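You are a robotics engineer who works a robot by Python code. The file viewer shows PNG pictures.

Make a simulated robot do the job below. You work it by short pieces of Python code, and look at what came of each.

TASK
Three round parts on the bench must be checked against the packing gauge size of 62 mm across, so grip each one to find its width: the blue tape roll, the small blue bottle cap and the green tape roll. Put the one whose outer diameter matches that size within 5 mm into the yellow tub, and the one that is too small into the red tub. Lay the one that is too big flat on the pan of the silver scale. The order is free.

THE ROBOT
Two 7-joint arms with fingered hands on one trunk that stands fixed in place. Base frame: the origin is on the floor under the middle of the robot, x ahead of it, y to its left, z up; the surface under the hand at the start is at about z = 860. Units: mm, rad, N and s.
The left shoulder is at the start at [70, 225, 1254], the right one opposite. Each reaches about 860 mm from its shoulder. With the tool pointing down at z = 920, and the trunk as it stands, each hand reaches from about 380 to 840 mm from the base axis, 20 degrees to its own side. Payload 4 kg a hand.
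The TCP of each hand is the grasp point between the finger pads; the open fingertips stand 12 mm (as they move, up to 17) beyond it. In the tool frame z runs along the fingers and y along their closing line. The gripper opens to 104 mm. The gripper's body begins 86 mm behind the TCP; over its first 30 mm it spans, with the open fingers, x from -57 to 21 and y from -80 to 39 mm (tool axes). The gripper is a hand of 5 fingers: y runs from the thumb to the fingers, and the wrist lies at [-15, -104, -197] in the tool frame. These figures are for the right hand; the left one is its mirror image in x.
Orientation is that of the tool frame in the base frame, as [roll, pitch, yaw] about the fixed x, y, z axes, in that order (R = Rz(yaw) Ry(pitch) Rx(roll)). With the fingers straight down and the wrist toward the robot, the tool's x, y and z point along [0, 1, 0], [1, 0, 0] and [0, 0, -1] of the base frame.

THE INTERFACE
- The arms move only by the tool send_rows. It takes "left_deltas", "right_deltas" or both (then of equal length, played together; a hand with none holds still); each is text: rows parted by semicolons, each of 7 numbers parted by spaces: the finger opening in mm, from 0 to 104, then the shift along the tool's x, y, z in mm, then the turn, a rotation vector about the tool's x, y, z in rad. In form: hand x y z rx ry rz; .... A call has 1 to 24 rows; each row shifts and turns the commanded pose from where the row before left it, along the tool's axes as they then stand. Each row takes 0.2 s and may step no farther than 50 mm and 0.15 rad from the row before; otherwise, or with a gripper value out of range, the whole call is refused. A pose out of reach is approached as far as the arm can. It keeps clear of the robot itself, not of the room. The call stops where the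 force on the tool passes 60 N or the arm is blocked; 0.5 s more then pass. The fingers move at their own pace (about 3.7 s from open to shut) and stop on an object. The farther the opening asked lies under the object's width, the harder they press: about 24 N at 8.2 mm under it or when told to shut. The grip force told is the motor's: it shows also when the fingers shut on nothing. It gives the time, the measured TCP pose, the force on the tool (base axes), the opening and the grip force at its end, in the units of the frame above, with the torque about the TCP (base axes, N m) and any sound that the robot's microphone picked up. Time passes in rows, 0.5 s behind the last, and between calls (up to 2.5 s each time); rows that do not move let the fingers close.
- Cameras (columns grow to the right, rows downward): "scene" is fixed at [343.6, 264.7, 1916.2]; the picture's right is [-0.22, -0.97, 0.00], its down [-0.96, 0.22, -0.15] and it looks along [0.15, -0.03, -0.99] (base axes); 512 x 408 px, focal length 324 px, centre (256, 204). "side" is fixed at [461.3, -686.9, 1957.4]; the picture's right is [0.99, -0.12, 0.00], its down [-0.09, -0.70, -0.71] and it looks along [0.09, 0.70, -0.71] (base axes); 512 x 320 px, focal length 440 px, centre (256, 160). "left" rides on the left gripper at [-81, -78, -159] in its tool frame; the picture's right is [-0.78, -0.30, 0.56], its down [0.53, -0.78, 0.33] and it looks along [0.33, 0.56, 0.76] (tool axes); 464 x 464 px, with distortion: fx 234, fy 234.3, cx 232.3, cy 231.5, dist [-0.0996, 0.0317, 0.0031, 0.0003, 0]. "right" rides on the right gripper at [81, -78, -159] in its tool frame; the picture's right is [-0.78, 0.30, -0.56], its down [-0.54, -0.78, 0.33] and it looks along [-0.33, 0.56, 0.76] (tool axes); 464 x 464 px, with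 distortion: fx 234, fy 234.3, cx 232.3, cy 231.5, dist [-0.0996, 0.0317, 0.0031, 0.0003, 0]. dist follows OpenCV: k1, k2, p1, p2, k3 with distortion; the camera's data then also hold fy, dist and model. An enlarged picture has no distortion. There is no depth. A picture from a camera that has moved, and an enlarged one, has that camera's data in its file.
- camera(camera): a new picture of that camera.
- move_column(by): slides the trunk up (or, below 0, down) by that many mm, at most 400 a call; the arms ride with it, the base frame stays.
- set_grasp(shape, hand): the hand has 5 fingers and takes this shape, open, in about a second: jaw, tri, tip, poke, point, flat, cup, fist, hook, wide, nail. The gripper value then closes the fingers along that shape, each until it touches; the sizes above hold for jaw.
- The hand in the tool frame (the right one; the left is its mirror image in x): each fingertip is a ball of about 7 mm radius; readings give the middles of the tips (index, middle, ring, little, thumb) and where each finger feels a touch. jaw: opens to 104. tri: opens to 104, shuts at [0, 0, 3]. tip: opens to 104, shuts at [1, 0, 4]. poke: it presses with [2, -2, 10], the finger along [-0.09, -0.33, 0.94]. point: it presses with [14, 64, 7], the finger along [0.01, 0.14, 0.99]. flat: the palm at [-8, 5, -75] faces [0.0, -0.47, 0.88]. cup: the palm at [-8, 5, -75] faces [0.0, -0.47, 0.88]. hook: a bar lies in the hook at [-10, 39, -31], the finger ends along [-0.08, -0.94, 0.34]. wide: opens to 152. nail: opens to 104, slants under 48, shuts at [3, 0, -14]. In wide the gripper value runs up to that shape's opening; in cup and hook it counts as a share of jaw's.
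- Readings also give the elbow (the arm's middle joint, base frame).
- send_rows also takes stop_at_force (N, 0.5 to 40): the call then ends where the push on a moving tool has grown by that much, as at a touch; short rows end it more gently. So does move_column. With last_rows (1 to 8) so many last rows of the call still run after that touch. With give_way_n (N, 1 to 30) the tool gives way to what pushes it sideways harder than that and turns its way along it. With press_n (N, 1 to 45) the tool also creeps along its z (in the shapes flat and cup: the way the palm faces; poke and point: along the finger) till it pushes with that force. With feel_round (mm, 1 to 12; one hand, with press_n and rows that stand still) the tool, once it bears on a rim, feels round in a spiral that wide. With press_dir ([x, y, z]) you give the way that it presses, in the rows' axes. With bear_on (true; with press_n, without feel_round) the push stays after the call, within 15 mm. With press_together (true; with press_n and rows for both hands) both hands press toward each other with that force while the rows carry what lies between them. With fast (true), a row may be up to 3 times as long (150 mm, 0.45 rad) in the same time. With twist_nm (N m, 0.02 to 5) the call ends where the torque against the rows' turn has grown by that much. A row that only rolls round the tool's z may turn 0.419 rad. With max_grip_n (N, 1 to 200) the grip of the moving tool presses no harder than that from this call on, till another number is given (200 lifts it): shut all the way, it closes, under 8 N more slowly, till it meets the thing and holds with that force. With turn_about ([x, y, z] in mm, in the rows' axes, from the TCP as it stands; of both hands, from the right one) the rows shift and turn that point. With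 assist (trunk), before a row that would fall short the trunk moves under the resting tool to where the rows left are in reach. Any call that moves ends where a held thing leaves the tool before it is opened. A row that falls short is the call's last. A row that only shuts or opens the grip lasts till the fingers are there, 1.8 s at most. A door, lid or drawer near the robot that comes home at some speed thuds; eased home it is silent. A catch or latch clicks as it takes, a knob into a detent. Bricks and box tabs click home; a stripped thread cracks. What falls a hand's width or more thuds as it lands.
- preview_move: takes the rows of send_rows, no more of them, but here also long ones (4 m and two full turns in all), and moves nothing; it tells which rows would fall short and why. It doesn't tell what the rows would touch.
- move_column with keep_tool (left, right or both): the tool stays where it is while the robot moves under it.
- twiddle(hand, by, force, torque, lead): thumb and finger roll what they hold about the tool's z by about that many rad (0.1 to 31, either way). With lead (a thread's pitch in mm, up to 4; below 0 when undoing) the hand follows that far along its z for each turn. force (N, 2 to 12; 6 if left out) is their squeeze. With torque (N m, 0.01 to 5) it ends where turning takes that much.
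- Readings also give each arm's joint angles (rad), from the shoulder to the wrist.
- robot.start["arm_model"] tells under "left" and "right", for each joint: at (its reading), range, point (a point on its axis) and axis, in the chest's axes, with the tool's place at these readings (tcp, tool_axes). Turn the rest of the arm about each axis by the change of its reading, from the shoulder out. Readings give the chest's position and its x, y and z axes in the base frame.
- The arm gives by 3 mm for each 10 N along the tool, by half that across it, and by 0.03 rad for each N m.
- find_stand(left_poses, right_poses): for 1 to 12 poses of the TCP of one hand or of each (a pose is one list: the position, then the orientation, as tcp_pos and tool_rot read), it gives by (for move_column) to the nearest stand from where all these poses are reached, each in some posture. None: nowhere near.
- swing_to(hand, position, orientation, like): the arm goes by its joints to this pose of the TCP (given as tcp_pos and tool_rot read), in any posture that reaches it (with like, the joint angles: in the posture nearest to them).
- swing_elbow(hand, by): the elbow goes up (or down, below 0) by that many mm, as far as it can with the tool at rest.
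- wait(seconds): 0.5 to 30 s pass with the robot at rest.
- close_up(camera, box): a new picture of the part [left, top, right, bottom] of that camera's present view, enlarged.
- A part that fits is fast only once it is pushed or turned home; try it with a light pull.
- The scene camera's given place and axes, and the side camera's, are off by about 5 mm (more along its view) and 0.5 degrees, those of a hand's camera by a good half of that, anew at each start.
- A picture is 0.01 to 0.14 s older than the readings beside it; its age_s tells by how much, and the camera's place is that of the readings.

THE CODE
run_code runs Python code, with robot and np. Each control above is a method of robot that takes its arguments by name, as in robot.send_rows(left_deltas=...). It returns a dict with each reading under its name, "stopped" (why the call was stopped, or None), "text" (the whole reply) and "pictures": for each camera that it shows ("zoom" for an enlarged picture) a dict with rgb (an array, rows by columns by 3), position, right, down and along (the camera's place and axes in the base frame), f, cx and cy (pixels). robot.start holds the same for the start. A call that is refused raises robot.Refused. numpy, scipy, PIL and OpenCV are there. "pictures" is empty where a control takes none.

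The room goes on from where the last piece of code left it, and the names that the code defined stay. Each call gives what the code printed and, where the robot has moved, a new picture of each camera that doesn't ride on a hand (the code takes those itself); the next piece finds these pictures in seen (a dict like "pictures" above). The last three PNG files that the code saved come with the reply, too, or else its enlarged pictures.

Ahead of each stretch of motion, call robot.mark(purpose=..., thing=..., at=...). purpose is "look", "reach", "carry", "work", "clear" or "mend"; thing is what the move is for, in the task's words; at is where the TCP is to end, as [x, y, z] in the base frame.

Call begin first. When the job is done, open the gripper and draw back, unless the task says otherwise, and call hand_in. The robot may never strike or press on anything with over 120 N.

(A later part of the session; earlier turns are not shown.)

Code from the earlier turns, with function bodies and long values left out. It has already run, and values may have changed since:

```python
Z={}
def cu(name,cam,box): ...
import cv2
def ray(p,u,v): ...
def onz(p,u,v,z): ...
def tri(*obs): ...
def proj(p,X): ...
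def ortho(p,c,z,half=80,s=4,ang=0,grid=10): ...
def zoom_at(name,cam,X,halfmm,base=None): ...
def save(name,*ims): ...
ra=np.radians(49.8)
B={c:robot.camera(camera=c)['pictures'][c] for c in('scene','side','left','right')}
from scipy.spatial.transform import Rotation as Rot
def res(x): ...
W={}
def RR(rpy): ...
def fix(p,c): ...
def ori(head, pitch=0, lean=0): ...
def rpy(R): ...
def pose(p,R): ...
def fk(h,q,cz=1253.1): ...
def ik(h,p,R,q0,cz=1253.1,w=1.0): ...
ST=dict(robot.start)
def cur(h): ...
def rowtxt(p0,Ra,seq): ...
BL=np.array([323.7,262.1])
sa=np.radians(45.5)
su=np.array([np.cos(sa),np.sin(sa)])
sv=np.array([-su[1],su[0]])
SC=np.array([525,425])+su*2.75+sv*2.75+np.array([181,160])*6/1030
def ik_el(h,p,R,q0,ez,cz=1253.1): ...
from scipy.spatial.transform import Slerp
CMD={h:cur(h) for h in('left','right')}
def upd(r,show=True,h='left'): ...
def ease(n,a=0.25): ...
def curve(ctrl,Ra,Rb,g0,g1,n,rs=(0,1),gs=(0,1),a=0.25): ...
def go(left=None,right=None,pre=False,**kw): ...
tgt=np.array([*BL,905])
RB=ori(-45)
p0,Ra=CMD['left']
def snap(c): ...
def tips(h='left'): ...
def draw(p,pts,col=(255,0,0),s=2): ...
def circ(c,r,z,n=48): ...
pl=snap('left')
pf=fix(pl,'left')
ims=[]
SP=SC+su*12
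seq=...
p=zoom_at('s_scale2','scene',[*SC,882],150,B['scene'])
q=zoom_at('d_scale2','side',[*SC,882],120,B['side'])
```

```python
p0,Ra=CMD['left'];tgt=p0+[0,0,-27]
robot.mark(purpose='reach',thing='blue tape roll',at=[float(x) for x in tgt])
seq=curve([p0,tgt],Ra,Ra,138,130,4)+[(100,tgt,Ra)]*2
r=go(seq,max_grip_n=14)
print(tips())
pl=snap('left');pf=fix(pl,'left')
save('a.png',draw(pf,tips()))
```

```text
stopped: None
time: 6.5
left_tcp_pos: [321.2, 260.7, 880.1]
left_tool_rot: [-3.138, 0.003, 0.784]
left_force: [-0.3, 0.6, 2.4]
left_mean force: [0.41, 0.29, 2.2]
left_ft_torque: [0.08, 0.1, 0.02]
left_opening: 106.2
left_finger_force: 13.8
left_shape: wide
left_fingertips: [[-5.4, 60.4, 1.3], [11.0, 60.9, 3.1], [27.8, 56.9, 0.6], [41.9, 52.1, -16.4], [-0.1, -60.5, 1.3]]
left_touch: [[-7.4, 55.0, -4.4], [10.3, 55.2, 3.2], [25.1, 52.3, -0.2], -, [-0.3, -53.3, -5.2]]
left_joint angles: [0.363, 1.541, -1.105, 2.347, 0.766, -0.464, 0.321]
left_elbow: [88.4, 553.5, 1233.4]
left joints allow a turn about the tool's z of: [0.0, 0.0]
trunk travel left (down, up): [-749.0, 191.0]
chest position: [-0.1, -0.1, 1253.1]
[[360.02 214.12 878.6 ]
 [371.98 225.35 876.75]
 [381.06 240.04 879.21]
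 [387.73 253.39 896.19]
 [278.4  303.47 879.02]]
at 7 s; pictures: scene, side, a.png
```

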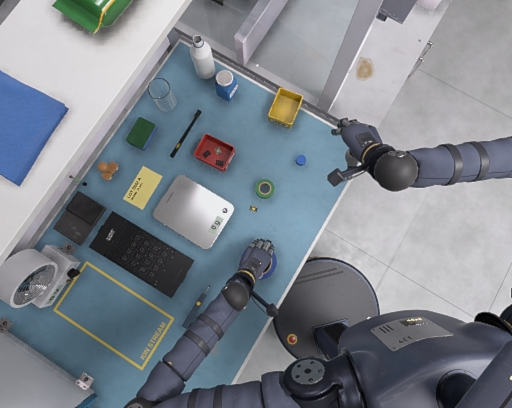

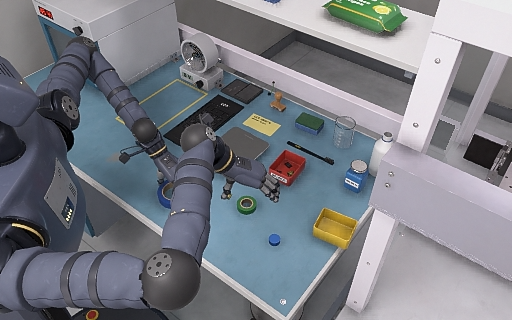

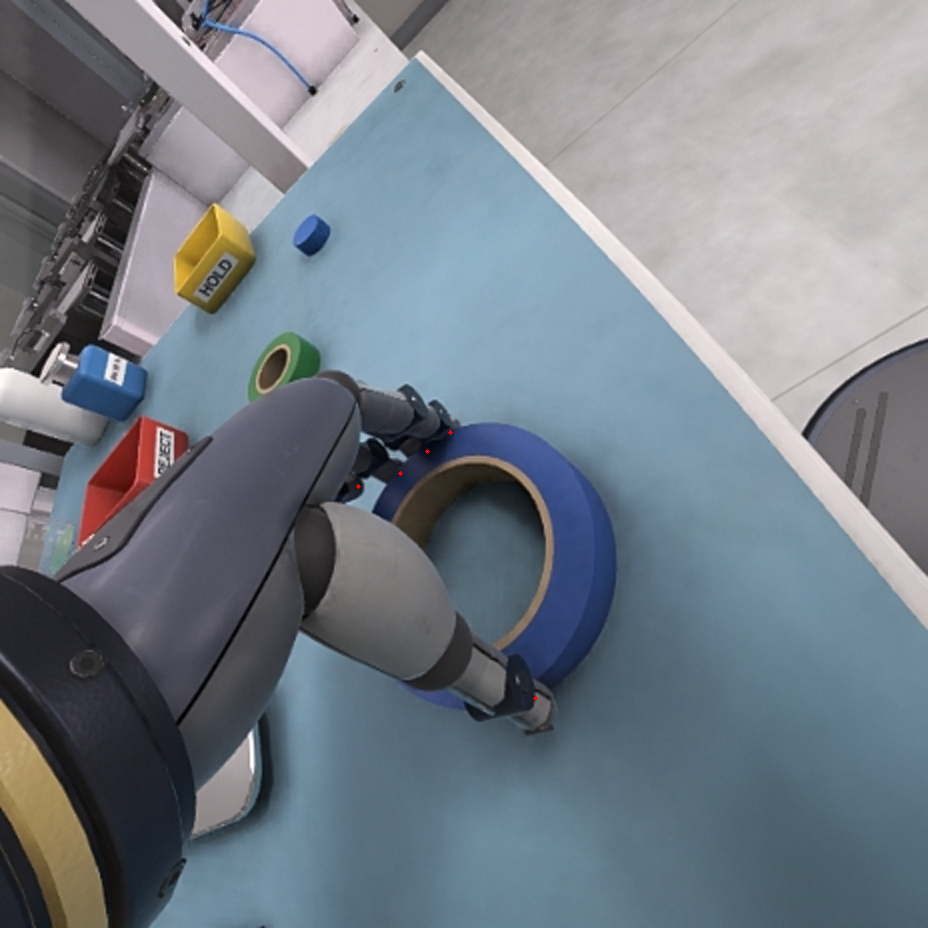

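```python
p0,Ra=CMD['left'];RS=ori(-35)
tgt=np.array([*SP,897.])-RS@[5,0,0]
robot.mark(purpose='carry',thing='blue tape roll',at=[float(x) for x in tgt])
hov=tgt+[0,0,9]
seq=curve([p0,p0+[0,0,60],p0+[15,15,70],hov+[-15,-15,45],hov+[0,0,35],hov],Ra,RS,100,100,14,rs=(.15,.85),a=.35)
for s in seq: print(s[1])
r=go(seq)
if r and not r['stopped']:
    r=go([(100,hov+[0,0,-d],RS) for d in(4,7,9,11,13,15)],stop_at_force=3)
pl=snap('left');save('a.png',draw(fix(pl,'left'),tips()))
```

```text
[323.81 262.2  885.  ]
[325.17 263.43 898.26]
[332.5  269.72 915.28]
[349.72 284.11 928.49]
[372.91 303.27 936.28]
[396.96 323.04 940.42]
[421.19 342.92 942.5 ]
[445.48 362.83 943.04]
[469.76 382.75 942.09]
[493.65 402.42 939.15]
[513.34 418.76 933.7 ]
[526.6  429.94 924.55]
[531.2  433.94 912.93]
[531.56 434.28 906.  ]
stopped: stopped in row 8 (left hand): the held thing left the tool; the commanded pose is now the measured one
time: 8.4
left_tcp_pos: [428.4, 349.3, 943.0]
left_tool_rot: [-3.138, 0.008, 0.873]
left_force: [0.1, 0.7, 0.6]
left_ft_torque: [-0.03, 0.05, -0.03]
left_opening: 102.2
left_finger_force: 0.1
left_shape: wide
left_fingertips: [[-5.4, 55.9, 4.6], [11.1, 56.5, 3.2], [27.8, 58.0, 1.1], [42.9, 53.6, -16.8], [0.0, -57.4, 1.6]]
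left_joint angles: [0.518, 1.545, -0.881, 2.037, 1.576, -0.634, -0.302]
left_elbow: [91.6, 555.9, 1241.9]
left joints allow a turn about the tool's z of: [3.142, -2.793]
trunk travel left (down, up): [-749.0, 191.0]
chest position: [0.5, 0.4, 1253.1]
stopped in row 8 (left hand): the held thing left the tool; the commanded pose is now the measured one
at 8 s; pictures: scene, side, a.png
```

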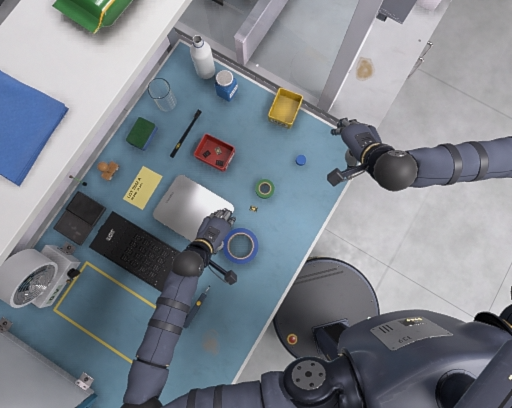

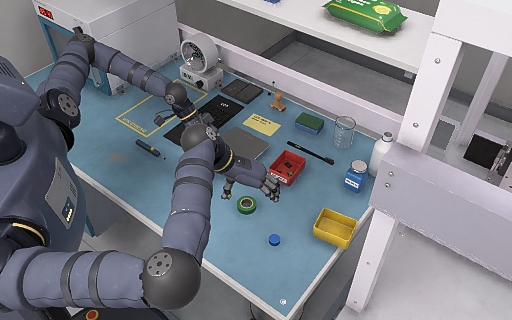

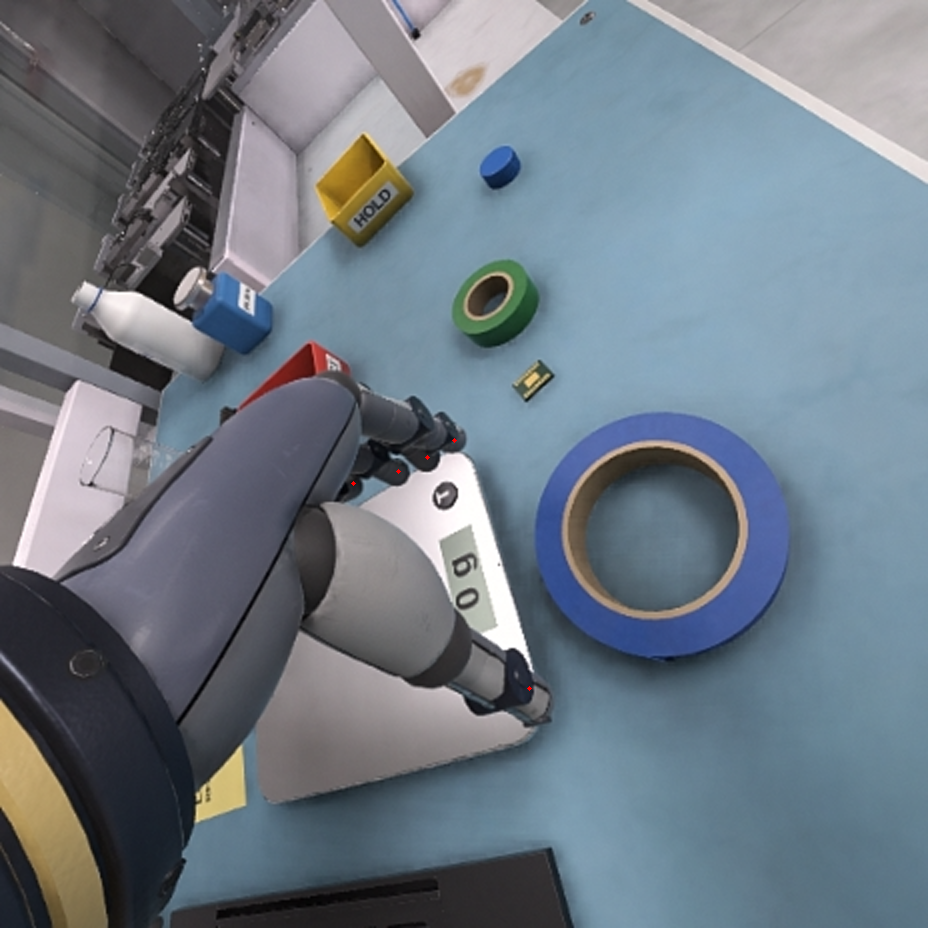

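```python
pl=snap('left');Z['L2']=pl
B2={c:snap(c) for c in('scene','side')}
W['blue2']=np.array([383,307,887.]);W['T']=np.array([*(SC+su*(118-375)/3+sv*(375-541)/3),882])
ims=[]
for k in('green','cap','chip','T'):
    p=zoom_at(k+'_L2','left',W[k],55,pl);ims.append(ortho(fix(p,'left'),W[k],W[k][2],32,6,0,grid=1000))
save('a.png',*ims)
p=zoom_at('blue2_L2','left',W['blue2'],80,pl);q=zoom_at('blue2_scene','scene',W['blue2'],90,B2['scene'])
save('b.png',ortho(fix(p,'left'),W['blue2'],887,80,5,0),ortho(fix(q,'scene'),W['blue2'],887,80,5,0))
p=zoom_at('s_scale3','scene',[*SC,882],150,B['scene'])
save('c.png',ortho(fix(p,'scene'),SC,882,125,3,sa))
```

```text
at 8 s; pictures: a.png, b.png, c.png
```

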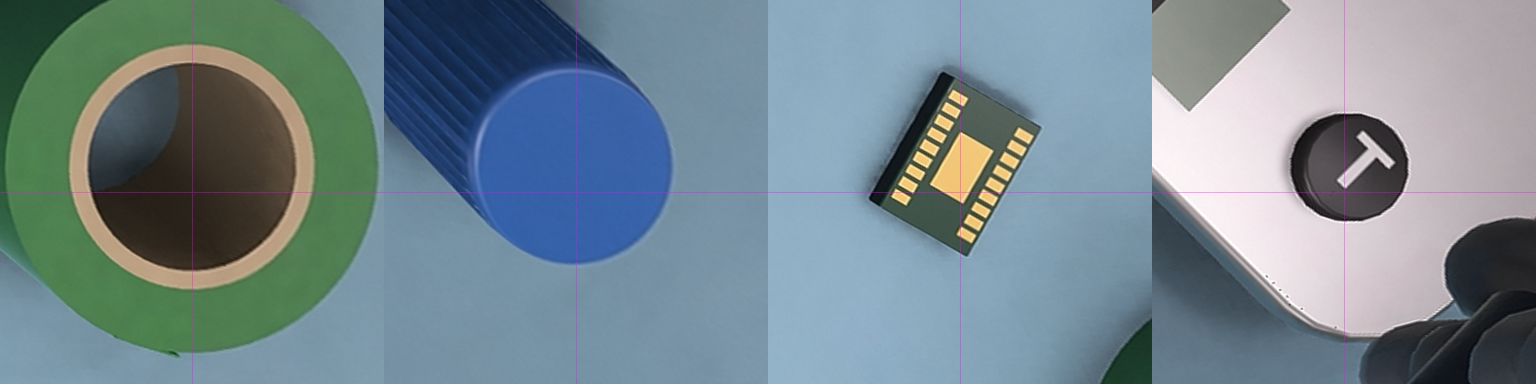

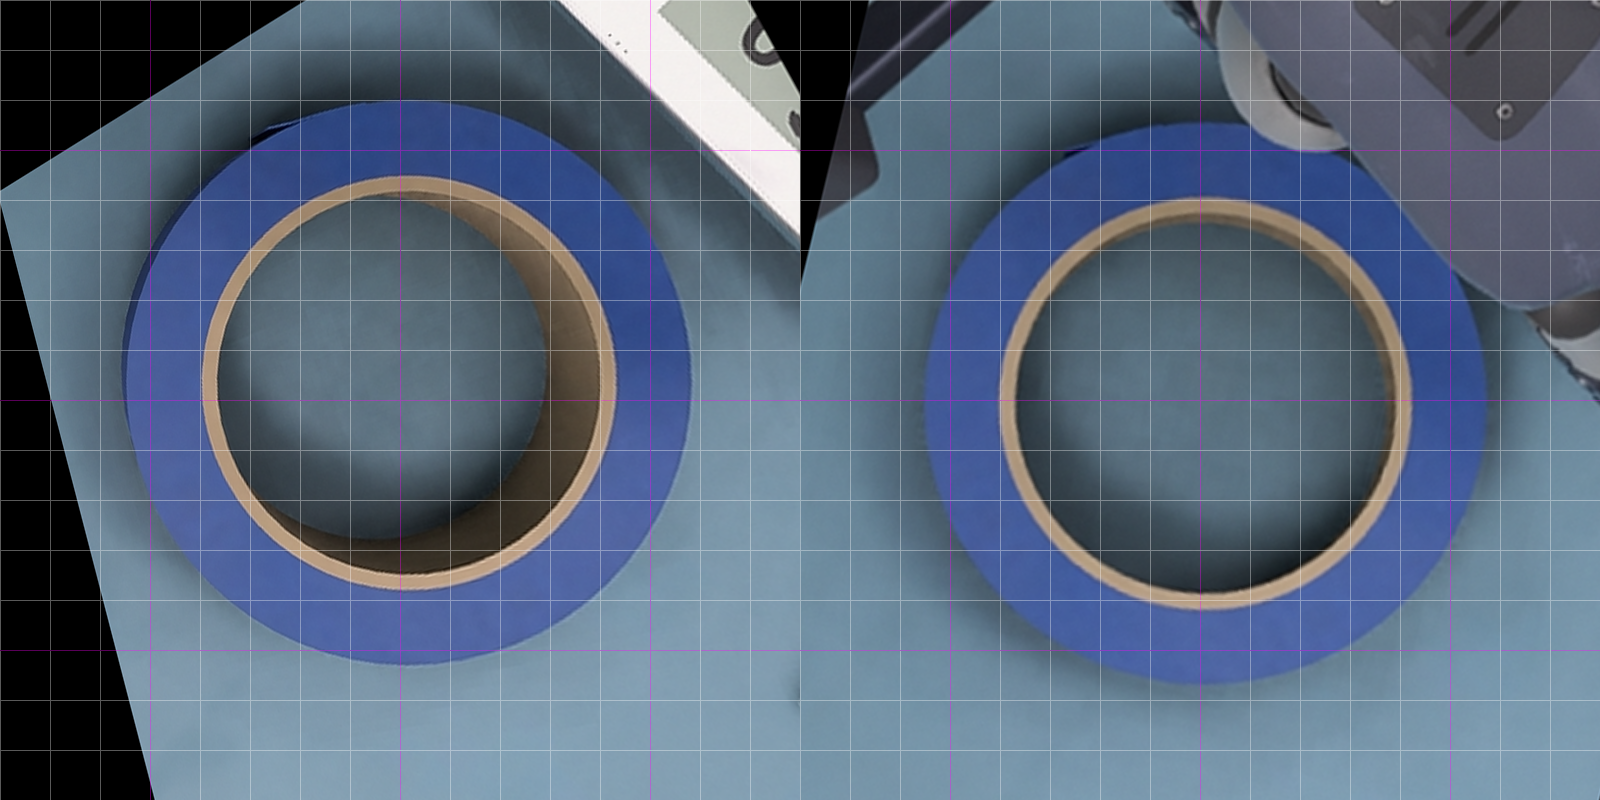

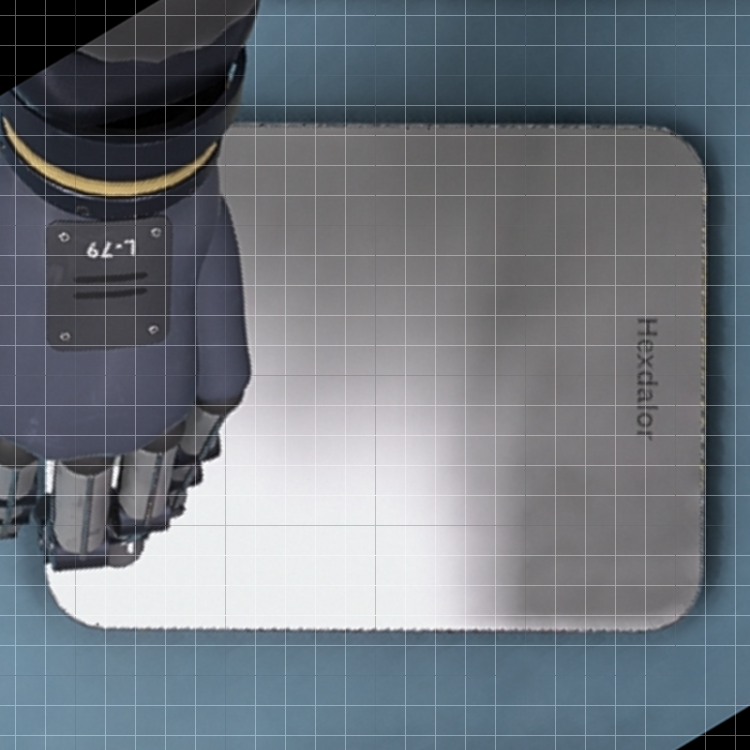

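```python
BL2=np.array([384.6,310.3]);RB2=ori(-40)
g=np.array([*BL2,880.])+RB2@[0,47.3,0]
robot.mark(purpose='mend',thing='blue tape roll',at=[float(x) for x in g])
upd(robot.set_grasp(shape='tri',hand='left'))
p0,Ra=CMD['left'];hov=g+[0,0,32]
r=go(curve([p0,hov+[0,0,28],hov],Ra,RB2,85,46,8,gs=(0,.4)))
pl=snap('left');pf=fix(pl,'left');print(tips())
p=zoom_at('tmp','side',cur('left')[0]+[0,0,20],90,B['side'])
save('a.png',draw(pf,np.vstack([tips(),circ(BL2,56.3,888.5)])),cv2.resize(p['rgb'],None,fx=1.5,fy=1.5))
```

```text
stopped: None
time: 9.3
left_tcp_pos: [428.2, 348.9, 943.4]
left_tool_rot: [-3.141, 0.002, 0.874]
left_force: [0.2, -0.1, 0.6]
left_ft_torque: [-0.01, 0.01, 0.0]
left_opening: 102.1
left_finger_force: 0.1
left_shape: tri
left_fingertips: [[-8.5, 59.2, 3.4], [9.7, 59.6, 4.8], [25.9, -7.3, -53.3], [36.8, -10.3, -56.0], [-0.1, -60.1, 1.1]]
left_joint angles: [0.518, 1.546, -0.881, 2.04, 1.569, -0.632, -0.297]
left_elbow: [93.1, 553.8, 1241.1]
trunk travel left (down, up): [-749.0, 191.0]
chest position: [-0.0, -0.0, 1253.1]
stopped: None
time: 11.4
left_tcp_pos: [420.2, 277.7, 911.6]
left_tool_rot: [3.137, 0.002, 0.874]
left_force: [0.4, -0.2, -0.9]
left_ft_torque: [-0.04, -0.01, -0.01]
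left_opening: 44.5
left_finger_force: 0.1
left_shape: tri
left_fingertips: [[-9.0, 30.2, 3.3], [8.8, 30.8, 2.8], [25.0, -7.0, -55.8], [36.2, -8.2, -61.4], [-0.4, -31.2, 3.8]]
left_joint angles: [0.485, 1.382, -0.906, 2.145, 1.15, -0.677, 0.077]
left_elbow: [116.4, 545.5, 1193.4]
left joints allow a turn about the tool's z of: [3.316, -2.443]
trunk travel left (down, up): [-749.0, 191.0]
chest position: [0.1, -0.0, 1253.1]
[[437.59 251.4  908.46]
 [449.47 264.67 908.92]
 [430.75 301.61 967.32]
 [437.01 311.   972.89]
 [396.02 297.4  907.66]]
at 11 s; pictures: scene, side, a.png
```

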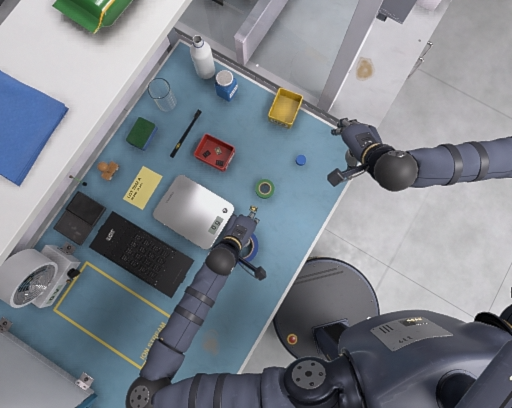

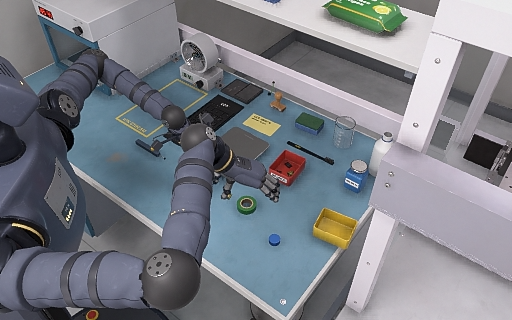

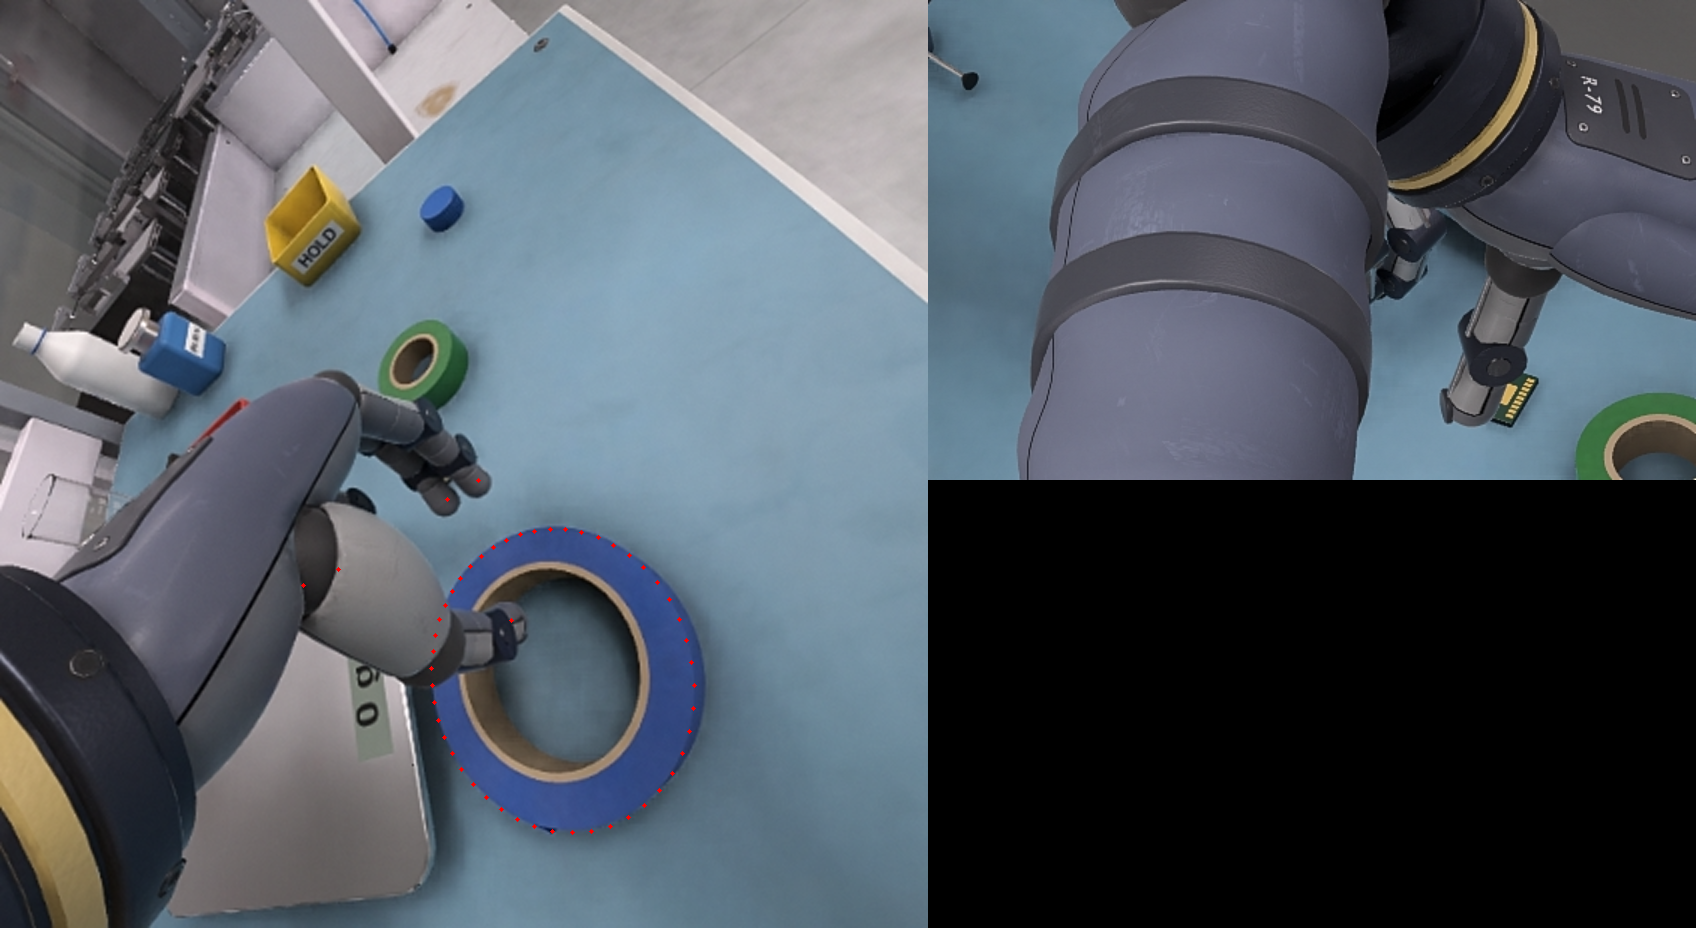

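```python
p0,Ra=CMD['left'];g2=g+[0,0,-1]
robot.mark(purpose='mend',thing='blue tape roll',at=[float(x) for x in g2])
r=go(curve([p0,g2],Ra,Ra,46,36,4)+[(0,g2,Ra)]*2,max_grip_n=24)
pl=snap('left');pf=fix(pl,'left');print(tips())
save('a.png',draw(pf,np.vstack([tips(),circ(BL2,56.3,888.5)])))
```

```text
stopped: None
time: 14.7
left_tcp_pos: [420.1, 279.4, 879.3]
left_tool_rot: [3.137, 0.002, 0.874]
left_force: [0.0, 1.0, -0.4]
left_mean force: [0.15, -0.01, -0.16]
left_ft_torque: [-0.04, 0.02, -0.01]
left_opening: 11.9
left_finger_force: 23.6
left_shape: tri
left_fingertips: [[-8.8, 10.6, 4.0], [9.9, 13.6, 2.8], [24.9, -7.2, -62.3], [35.7, -7.1, -67.4], [0.1, -12.8, 2.4]]
left_touch: [[-7.8, 6.6, 3.5], [10.5, 9.1, 2.9], -, -, [-0.1, -8.3, 1.4]]
left_joint angles: [0.438, 1.337, -0.935, 2.089, 1.087, -0.623, 0.068]
left_elbow: [117.5, 540.7, 1177.5]
left joints allow a turn about the tool's z of: [3.316, -1.745]
trunk travel left (down, up): [-749.0, 191.0]
chest position: [0.1, 0.1, 1253.1]
[[422.59 265.83 875.37]
 [436.89 278.25 876.54]
 [430.42 303.4  941.52]
 [437.42 311.64 946.6 ]
 [410.35 287.68 876.84]]
at 15 s; pictures: scene, side, a.png
```

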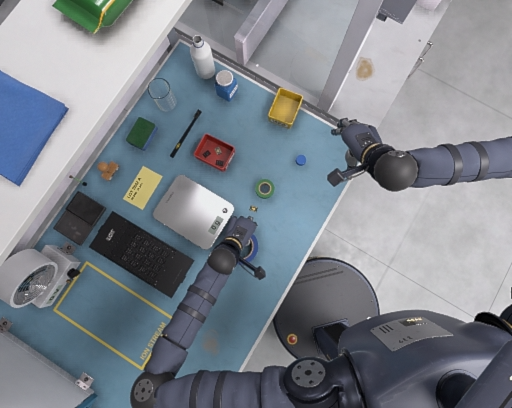

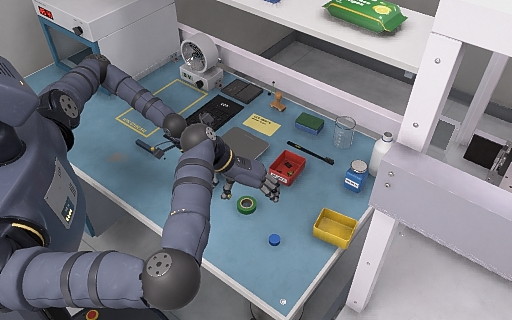

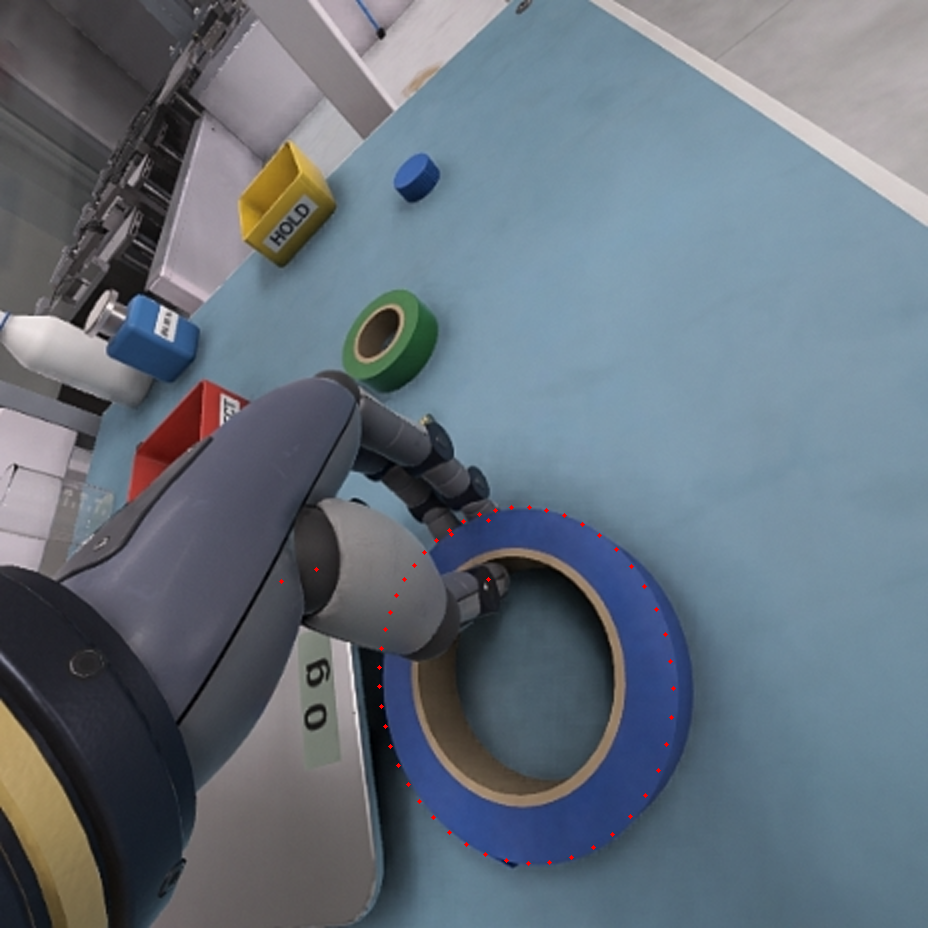

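```python
p0,Ra=CMD['left']
OFF=Ra.T@(np.array([*BL2,879.3])-cur('left')[0]);print(OFF)
RS=ori(-35);tgt=np.array([*(SP+[0,3]),897.])-RS@OFF
robot.mark(purpose='carry',thing='blue tape roll',at=[float(x) for x in tgt])
r=go(curve([p0,p0+[0,0,42]],Ra,Ra,0,0,5))
pl=snap('left');pf=fix(pl,'left')
P,Rc=cur('left');c=P+Rc@OFF
save('a.png',draw(pf,np.vstack([tips(),circ(c,56.3,c[2]+9.2)])))
```

```text
[  0.85 -47.06   0.  ]
stopped: None
time: 16.1
left_tcp_pos: [420.2, 278.8, 921.9]
left_tool_rot: [3.135, 0.002, 0.874]
left_force: [0.0, 0.2, -1.3]
left_ft_torque: [-0.03, -0.06, 0.01]
left_opening: 11.8
left_finger_force: 24.5
left_shape: tri
left_fingertips: [[-8.8, 10.6, 4.0], [9.9, 13.6, 2.8], [25.1, -5.3, -64.7], [36.2, -5.4, -70.7], [0.1, -12.8, 2.4]]
left_touch: [[-8.3, 7.5, 4.7], [9.8, 8.6, 2.4], -, -, [0.2, -8.0, 2.7]]
left_joint angles: [0.49, 1.4, -0.888, 2.162, 1.175, -0.689, 0.073]
left_elbow: [116.6, 545.9, 1198.9]
left joints allow a turn about the tool's z of: [3.316, -1.571]
trunk travel left (down, up): [-749.0, 191.0]
chest position: [0.2, -0.0, 1253.1]
at 16 s; pictures: scene, side, a.png
```

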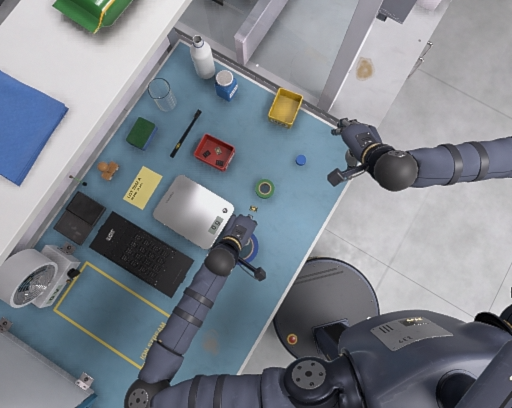

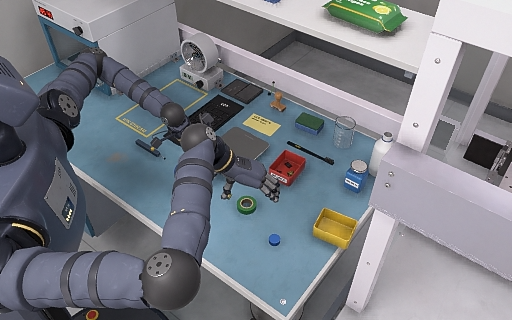

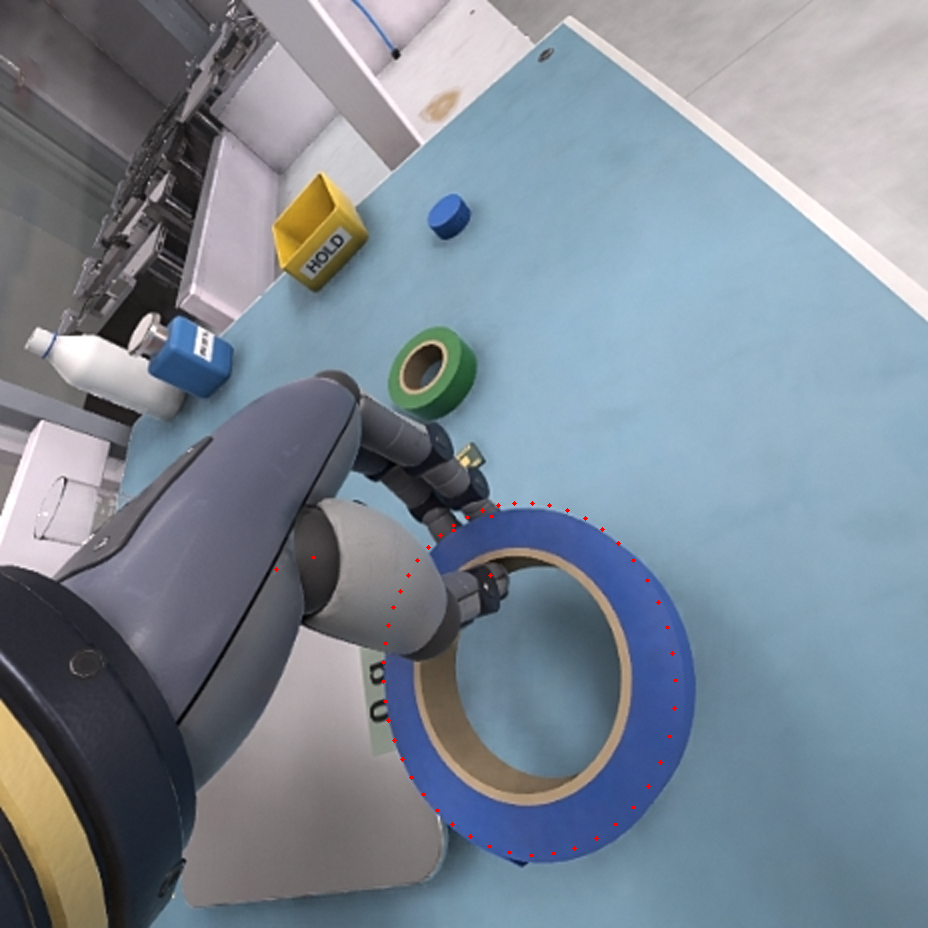

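```python
p0,Ra=CMD['left'];hov=tgt+[0,0,8]
robot.mark(purpose='carry',thing='blue tape roll',at=[float(x) for x in tgt])
r=go(curve([p0,p0+[25,25,8],hov+[-10,-10,24],hov+[0,0,20],hov],Ra,RS,0,0,12,rs=(.1,.85),a=.4))
if r and not r['stopped']:
    r=go([(0,hov+[0,0,-d],RS) for d in(3,5.5,7.5,9,10.5,12)],stop_at_force=4)
pl=snap('left');save('a.png',draw(fix(pl,'left'),tips()))
```

```text
stopped: None
time: 18.8
left_tcp_pos: [572.6, 412.9, 906.6]
left_tool_rot: [3.141, -0.003, 0.96]
left_force: [-0.9, 0.3, -0.9]
left_ft_torque: [-0.02, -0.05, 0.0]
left_opening: 11.2
left_finger_force: 24.1
left_shape: tri
left_fingertips: [[-8.8, 10.6, 4.0], [7.9, 13.0, 3.0], [24.7, -4.2, -65.6], [36.2, -5.4, -70.7], [0.1, -12.8, 2.4]]
left_touch: [[-7.5, 6.8, 4.6], [8.6, 9.0, 3.5], -, -, [-0.1, -8.3, 1.9]]
left_joint angles: [0.71, 1.096, -0.798, 1.377, 1.569, -0.909, -0.593]
left_elbow: [187.2, 513.6, 1139.5]
left joints allow a turn about the tool's z of: [1.396, -3.491]
trunk travel left (down, up): [-749.0, 191.0]
chest position: [0.2, 0.1, 1253.1]
stopped: stopped in row 6 (left hand): the force on the tool changed by as much as was asked; the commanded pose now lies on the row's line, as far along as the tool got
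time: 20.6
left_tcp_pos: [572.4, 411.9, 897.2]
left_tool_rot: [3.141, -0.005, 0.96]
left_force: [0.7, -0.5, 1.3]
left_ft_torque: [-0.04, -0.01, -0.01]
left_opening: 11.2
left_finger_force: 23.6
left_shape: tri
left_fingertips: [[-8.8, 10.6, 4.0], [7.9, 13.0, 3.0], [24.7, -4.2, -65.6], [36.2, -5.4, -70.7], [0.1, -12.8, 2.4]]
left_touch: [[-8.0, 7.2, 4.0], [8.8, 8.6, 2.5], -, -, [-0.3, -8.0, 2.7]]
left_joint angles: [0.698, 1.086, -0.798, 1.363, 1.567, -0.897, -0.606]
left_elbow: [188.2, 509.7, 1133.5]
left joints allow a turn about the tool's z of: [1.222, -3.491]
trunk travel left (down, up): [-749.0, 191.0]
chest position: [-0.0, -0.1, 1253.1]
stopped in row 6 (left hand): the force on the tool changed by as much as was asked; the commanded pose now lies on the row's line, as far along as the tool got
at 21 s; pictures: scene, side, a.png
```

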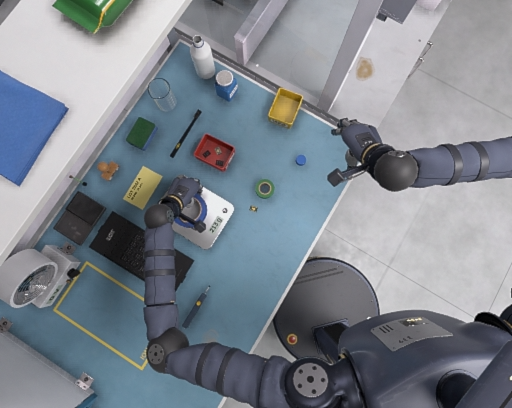

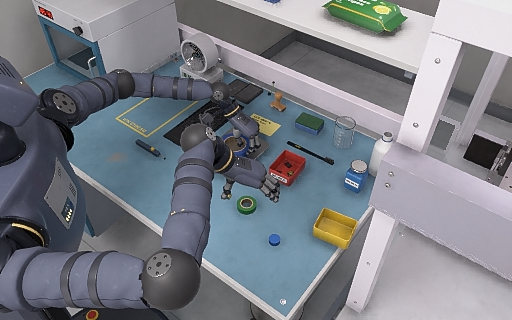

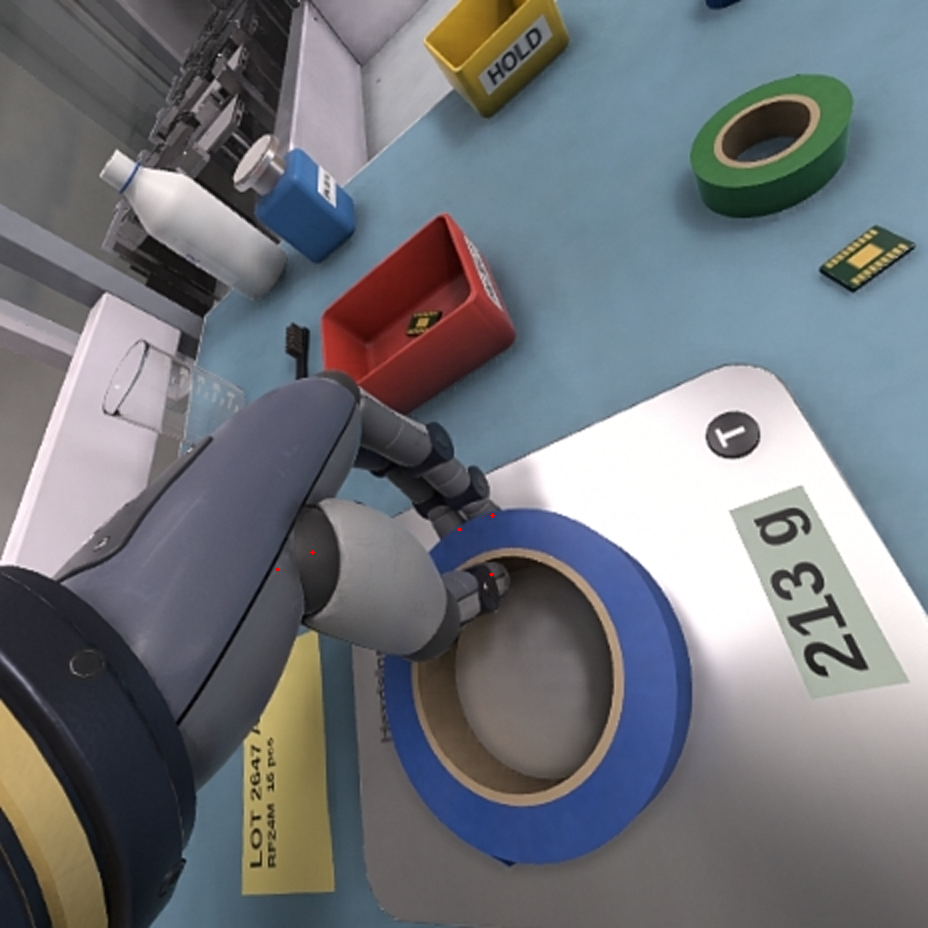

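```python
Z['L3']=pl
ims=[]
for k in('green','chip','T','gold'):
    p=zoom_at(k+'_L3','left',W[k],42,pl);ims.append(ortho(fix(p,'left'),W[k],W[k][2],32,6,0,grid=1000))
save('a.png',*ims)
YC=np.array([795.2,57,909]);ya=np.radians(-35.3);RC=np.array([697,320,909])
p=zoom_at('red_L3','left',RC,80,pl)
save('b.png',ortho(fix(p,'left'),RC,909,70,4,ra),ortho(fix(Z['s_red'],'scene'),RC,909,70,4,ra),ortho(fix(Z['d_scale'],'side'),RC,909,70,4,ra))
save('c.png',ortho(fix(Z['L2'],'left'),YC,909,70,4,ya),ortho(fix(Z['L3'],'left'),YC,909,70,4,ya),ortho(fix(Z['left0'],'left'),YC,909,70,4,ya))
```

```text
at 21 s; pictures: a.png, b.png, c.png
```

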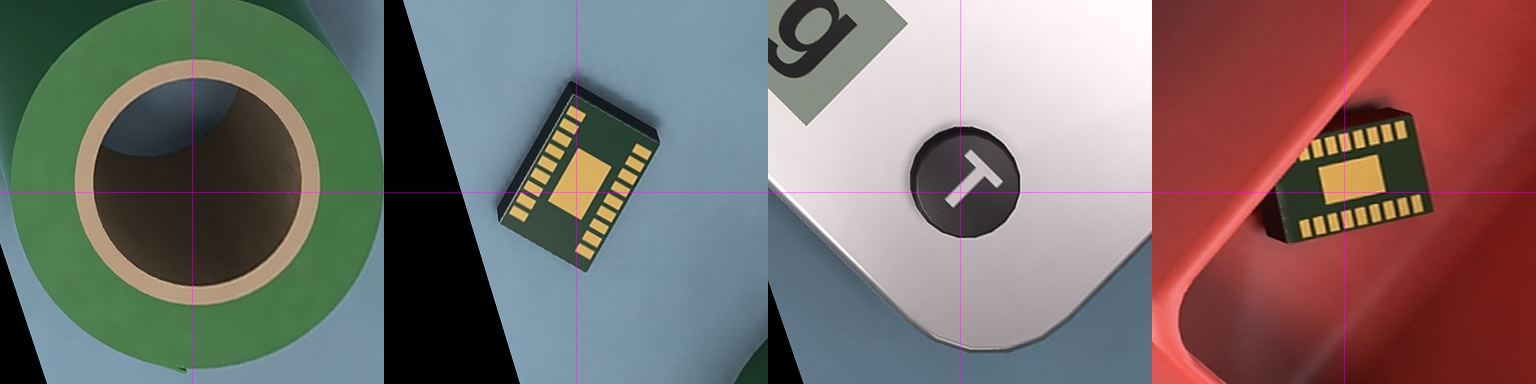

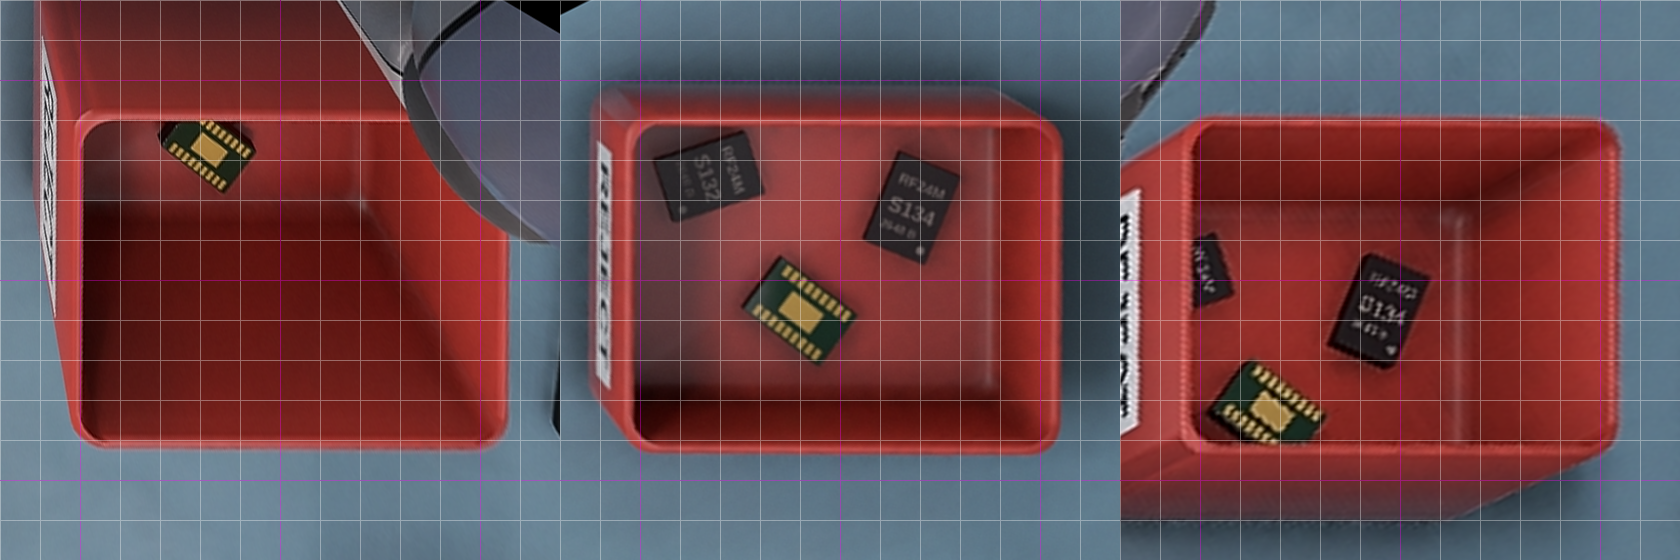

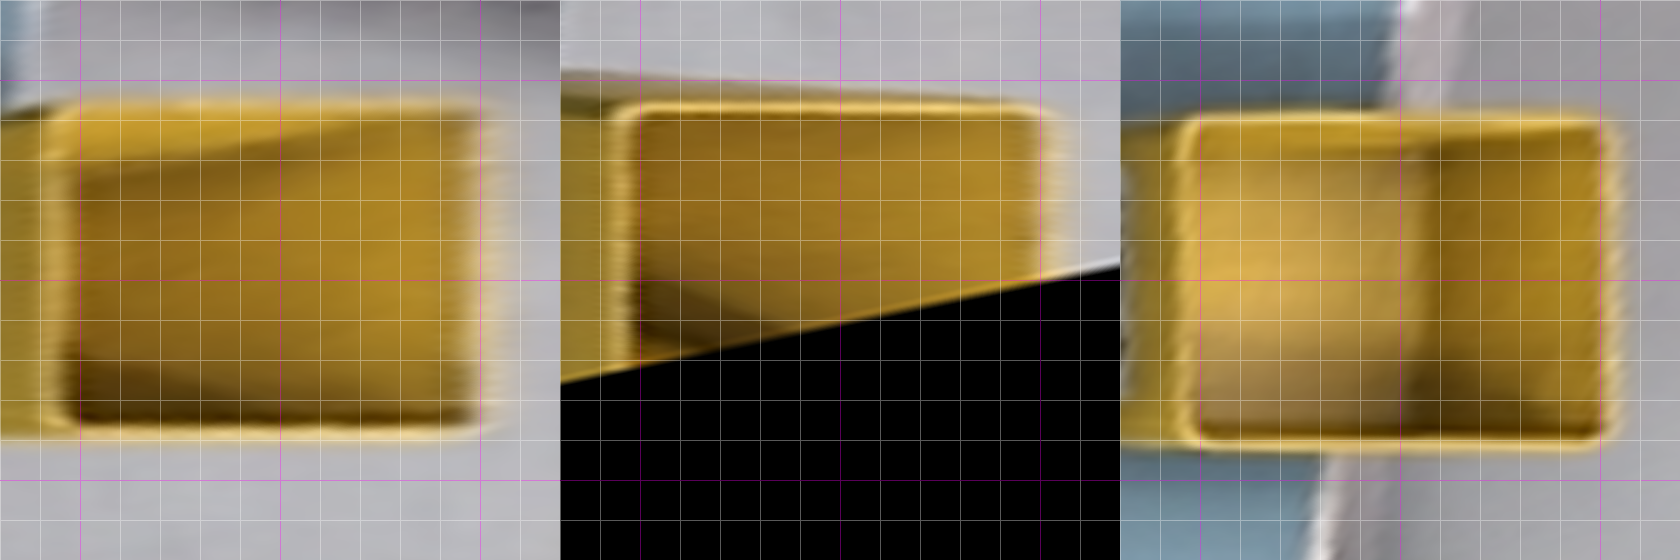

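```python
p0,Ra=CMD['left']
robot.mark(purpose='clear',thing='blue tape roll',at=[float(x) for x in p0+[0,0,34]])
r=go([(36,p0,Ra)]+[(36,p0+[0,0,d],Ra) for d in(6,18,34)])
GR=np.array([546.5,190.6]);RG=ori(-35.3,2,15)
gg=np.array([*GR,874.5])-RG@[0,0,3.2];print(gg)
robot.mark(purpose='reach',thing='green tape roll',at=[float(x) for x in gg])
p0,Ra=CMD['left'];hov=gg+[0,0,32]
pr,Rr=CMD['right']
r=go(curve([p0,p0+[0,0,22],p0+[-5,-50,30],hov+[0,0,50],hov],Ra,RG,40,78,12,rs=(.15,.85),gs=(.1,.7),a=.35),
     curve([pr,[450,-220,1143]],Rr,ori(25),104,104,12,a=.35))
seq=[(60,gg,RG),(60,gg+[0,0,60],RG),(60,[795.5,60,935],RG),(60,[795.5,60,881],RG)]
go(seq,pre=True)
```

```text
stopped: None
time: 22.6
left_tcp_pos: [571.0, 413.2, 930.5]
left_tool_rot: [-3.142, -0.007, 0.962]
left_force: [-0.2, -0.1, 0.5]
left_ft_torque: [-0.01, 0.03, 0.01]
left_opening: 37.2
left_finger_force: 0.2
left_shape: tri
left_fingertips: [[-9.2, 24.5, 3.8], [8.5, 24.5, 3.3], [24.4, -6.7, -56.2], [36.0, -7.5, -62.4], [0.8, -26.2, 2.2]]
left_joint angles: [0.737, 1.122, -0.78, 1.419, 1.562, -0.955, -0.553]
left_elbow: [183.5, 515.6, 1146.1]
left joints allow a turn about the tool's z of: [1.396, -3.665]
trunk travel left (down, up): [-749.0, 191.0]
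chest position: [-0.1, -0.2, 1253.1]
[545.93 189.99 877.59]
stopped: None
time: 25.5
left_tcp_pos: [544.6, 191.7, 910.0]
left_tool_rot: [3.105, -0.258, 0.953]
left_force: [0.6, -0.1, -0.1]
left_ft_torque: [0.0, -0.03, 0.01]
left_opening: 75.3
left_finger_force: 0.0
left_shape: tri
left_fingertips: [[-8.8, 46.1, 3.4], [9.1, 46.8, 4.3], [24.4, -6.7, -56.2], [36.0, -7.5, -62.4], [0.3, -47.3, 4.0]]
left_joint angles: [0.707, 0.843, -0.974, 1.943, 0.602, -1.068, 0.29]
left_elbow: [228.9, 460.6, 1085.4]
right_tcp_pos: [450.8, -221.1, 1143.4]
right_tool_rot: [-3.139, -0.005, 2.008]
right_force: [0.4, -0.2, 1.1]
right_ft_torque: [0.0, 0.0, -0.02]
right_opening: 103.8
right_finger_force: 0.1
right_shape: jaw
right_fingertips: [[6.2, 58.2, 3.6], [-10.6, 59.1, 4.2], [-28.4, 58.6, 0.1], [-43.5, 58.1, -18.1], [-0.1, -59.6, 2.6]]
right_joint angles: [1.791, 1.246, -1.494, 2.258, -1.7, 1.211, -2.506]
right_elbow: [190.1, -530.5, 1283.6]
left joints allow a turn about the tool's z of: [3.491, -2.094]
right joints allow a turn about the tool's z of: [5.76, -0.349]
trunk travel left (down, up): [-749.0, 191.0]
chest position: [0.1, -0.3, 1253.1]
PREVIEW left hand would fall short: row 4 (row 4: the arm is stretched; short by 44.0 mm and 0.0 rad; the last pose is in reach with the trunk moved by -50.0 mm; with assist the robot looks for a place from which the rows are in reach)
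left fingertips at the last pose, as now bent (base frame): [[828.0, 28.0, 877.0], [838.0, 42.0, 881.0], [793.0, 74.0, 942.0], [798.0, 83.0, 950.0], [757.0, 89.0, 877.0]]
at 25 s; pictures: scene, side
```

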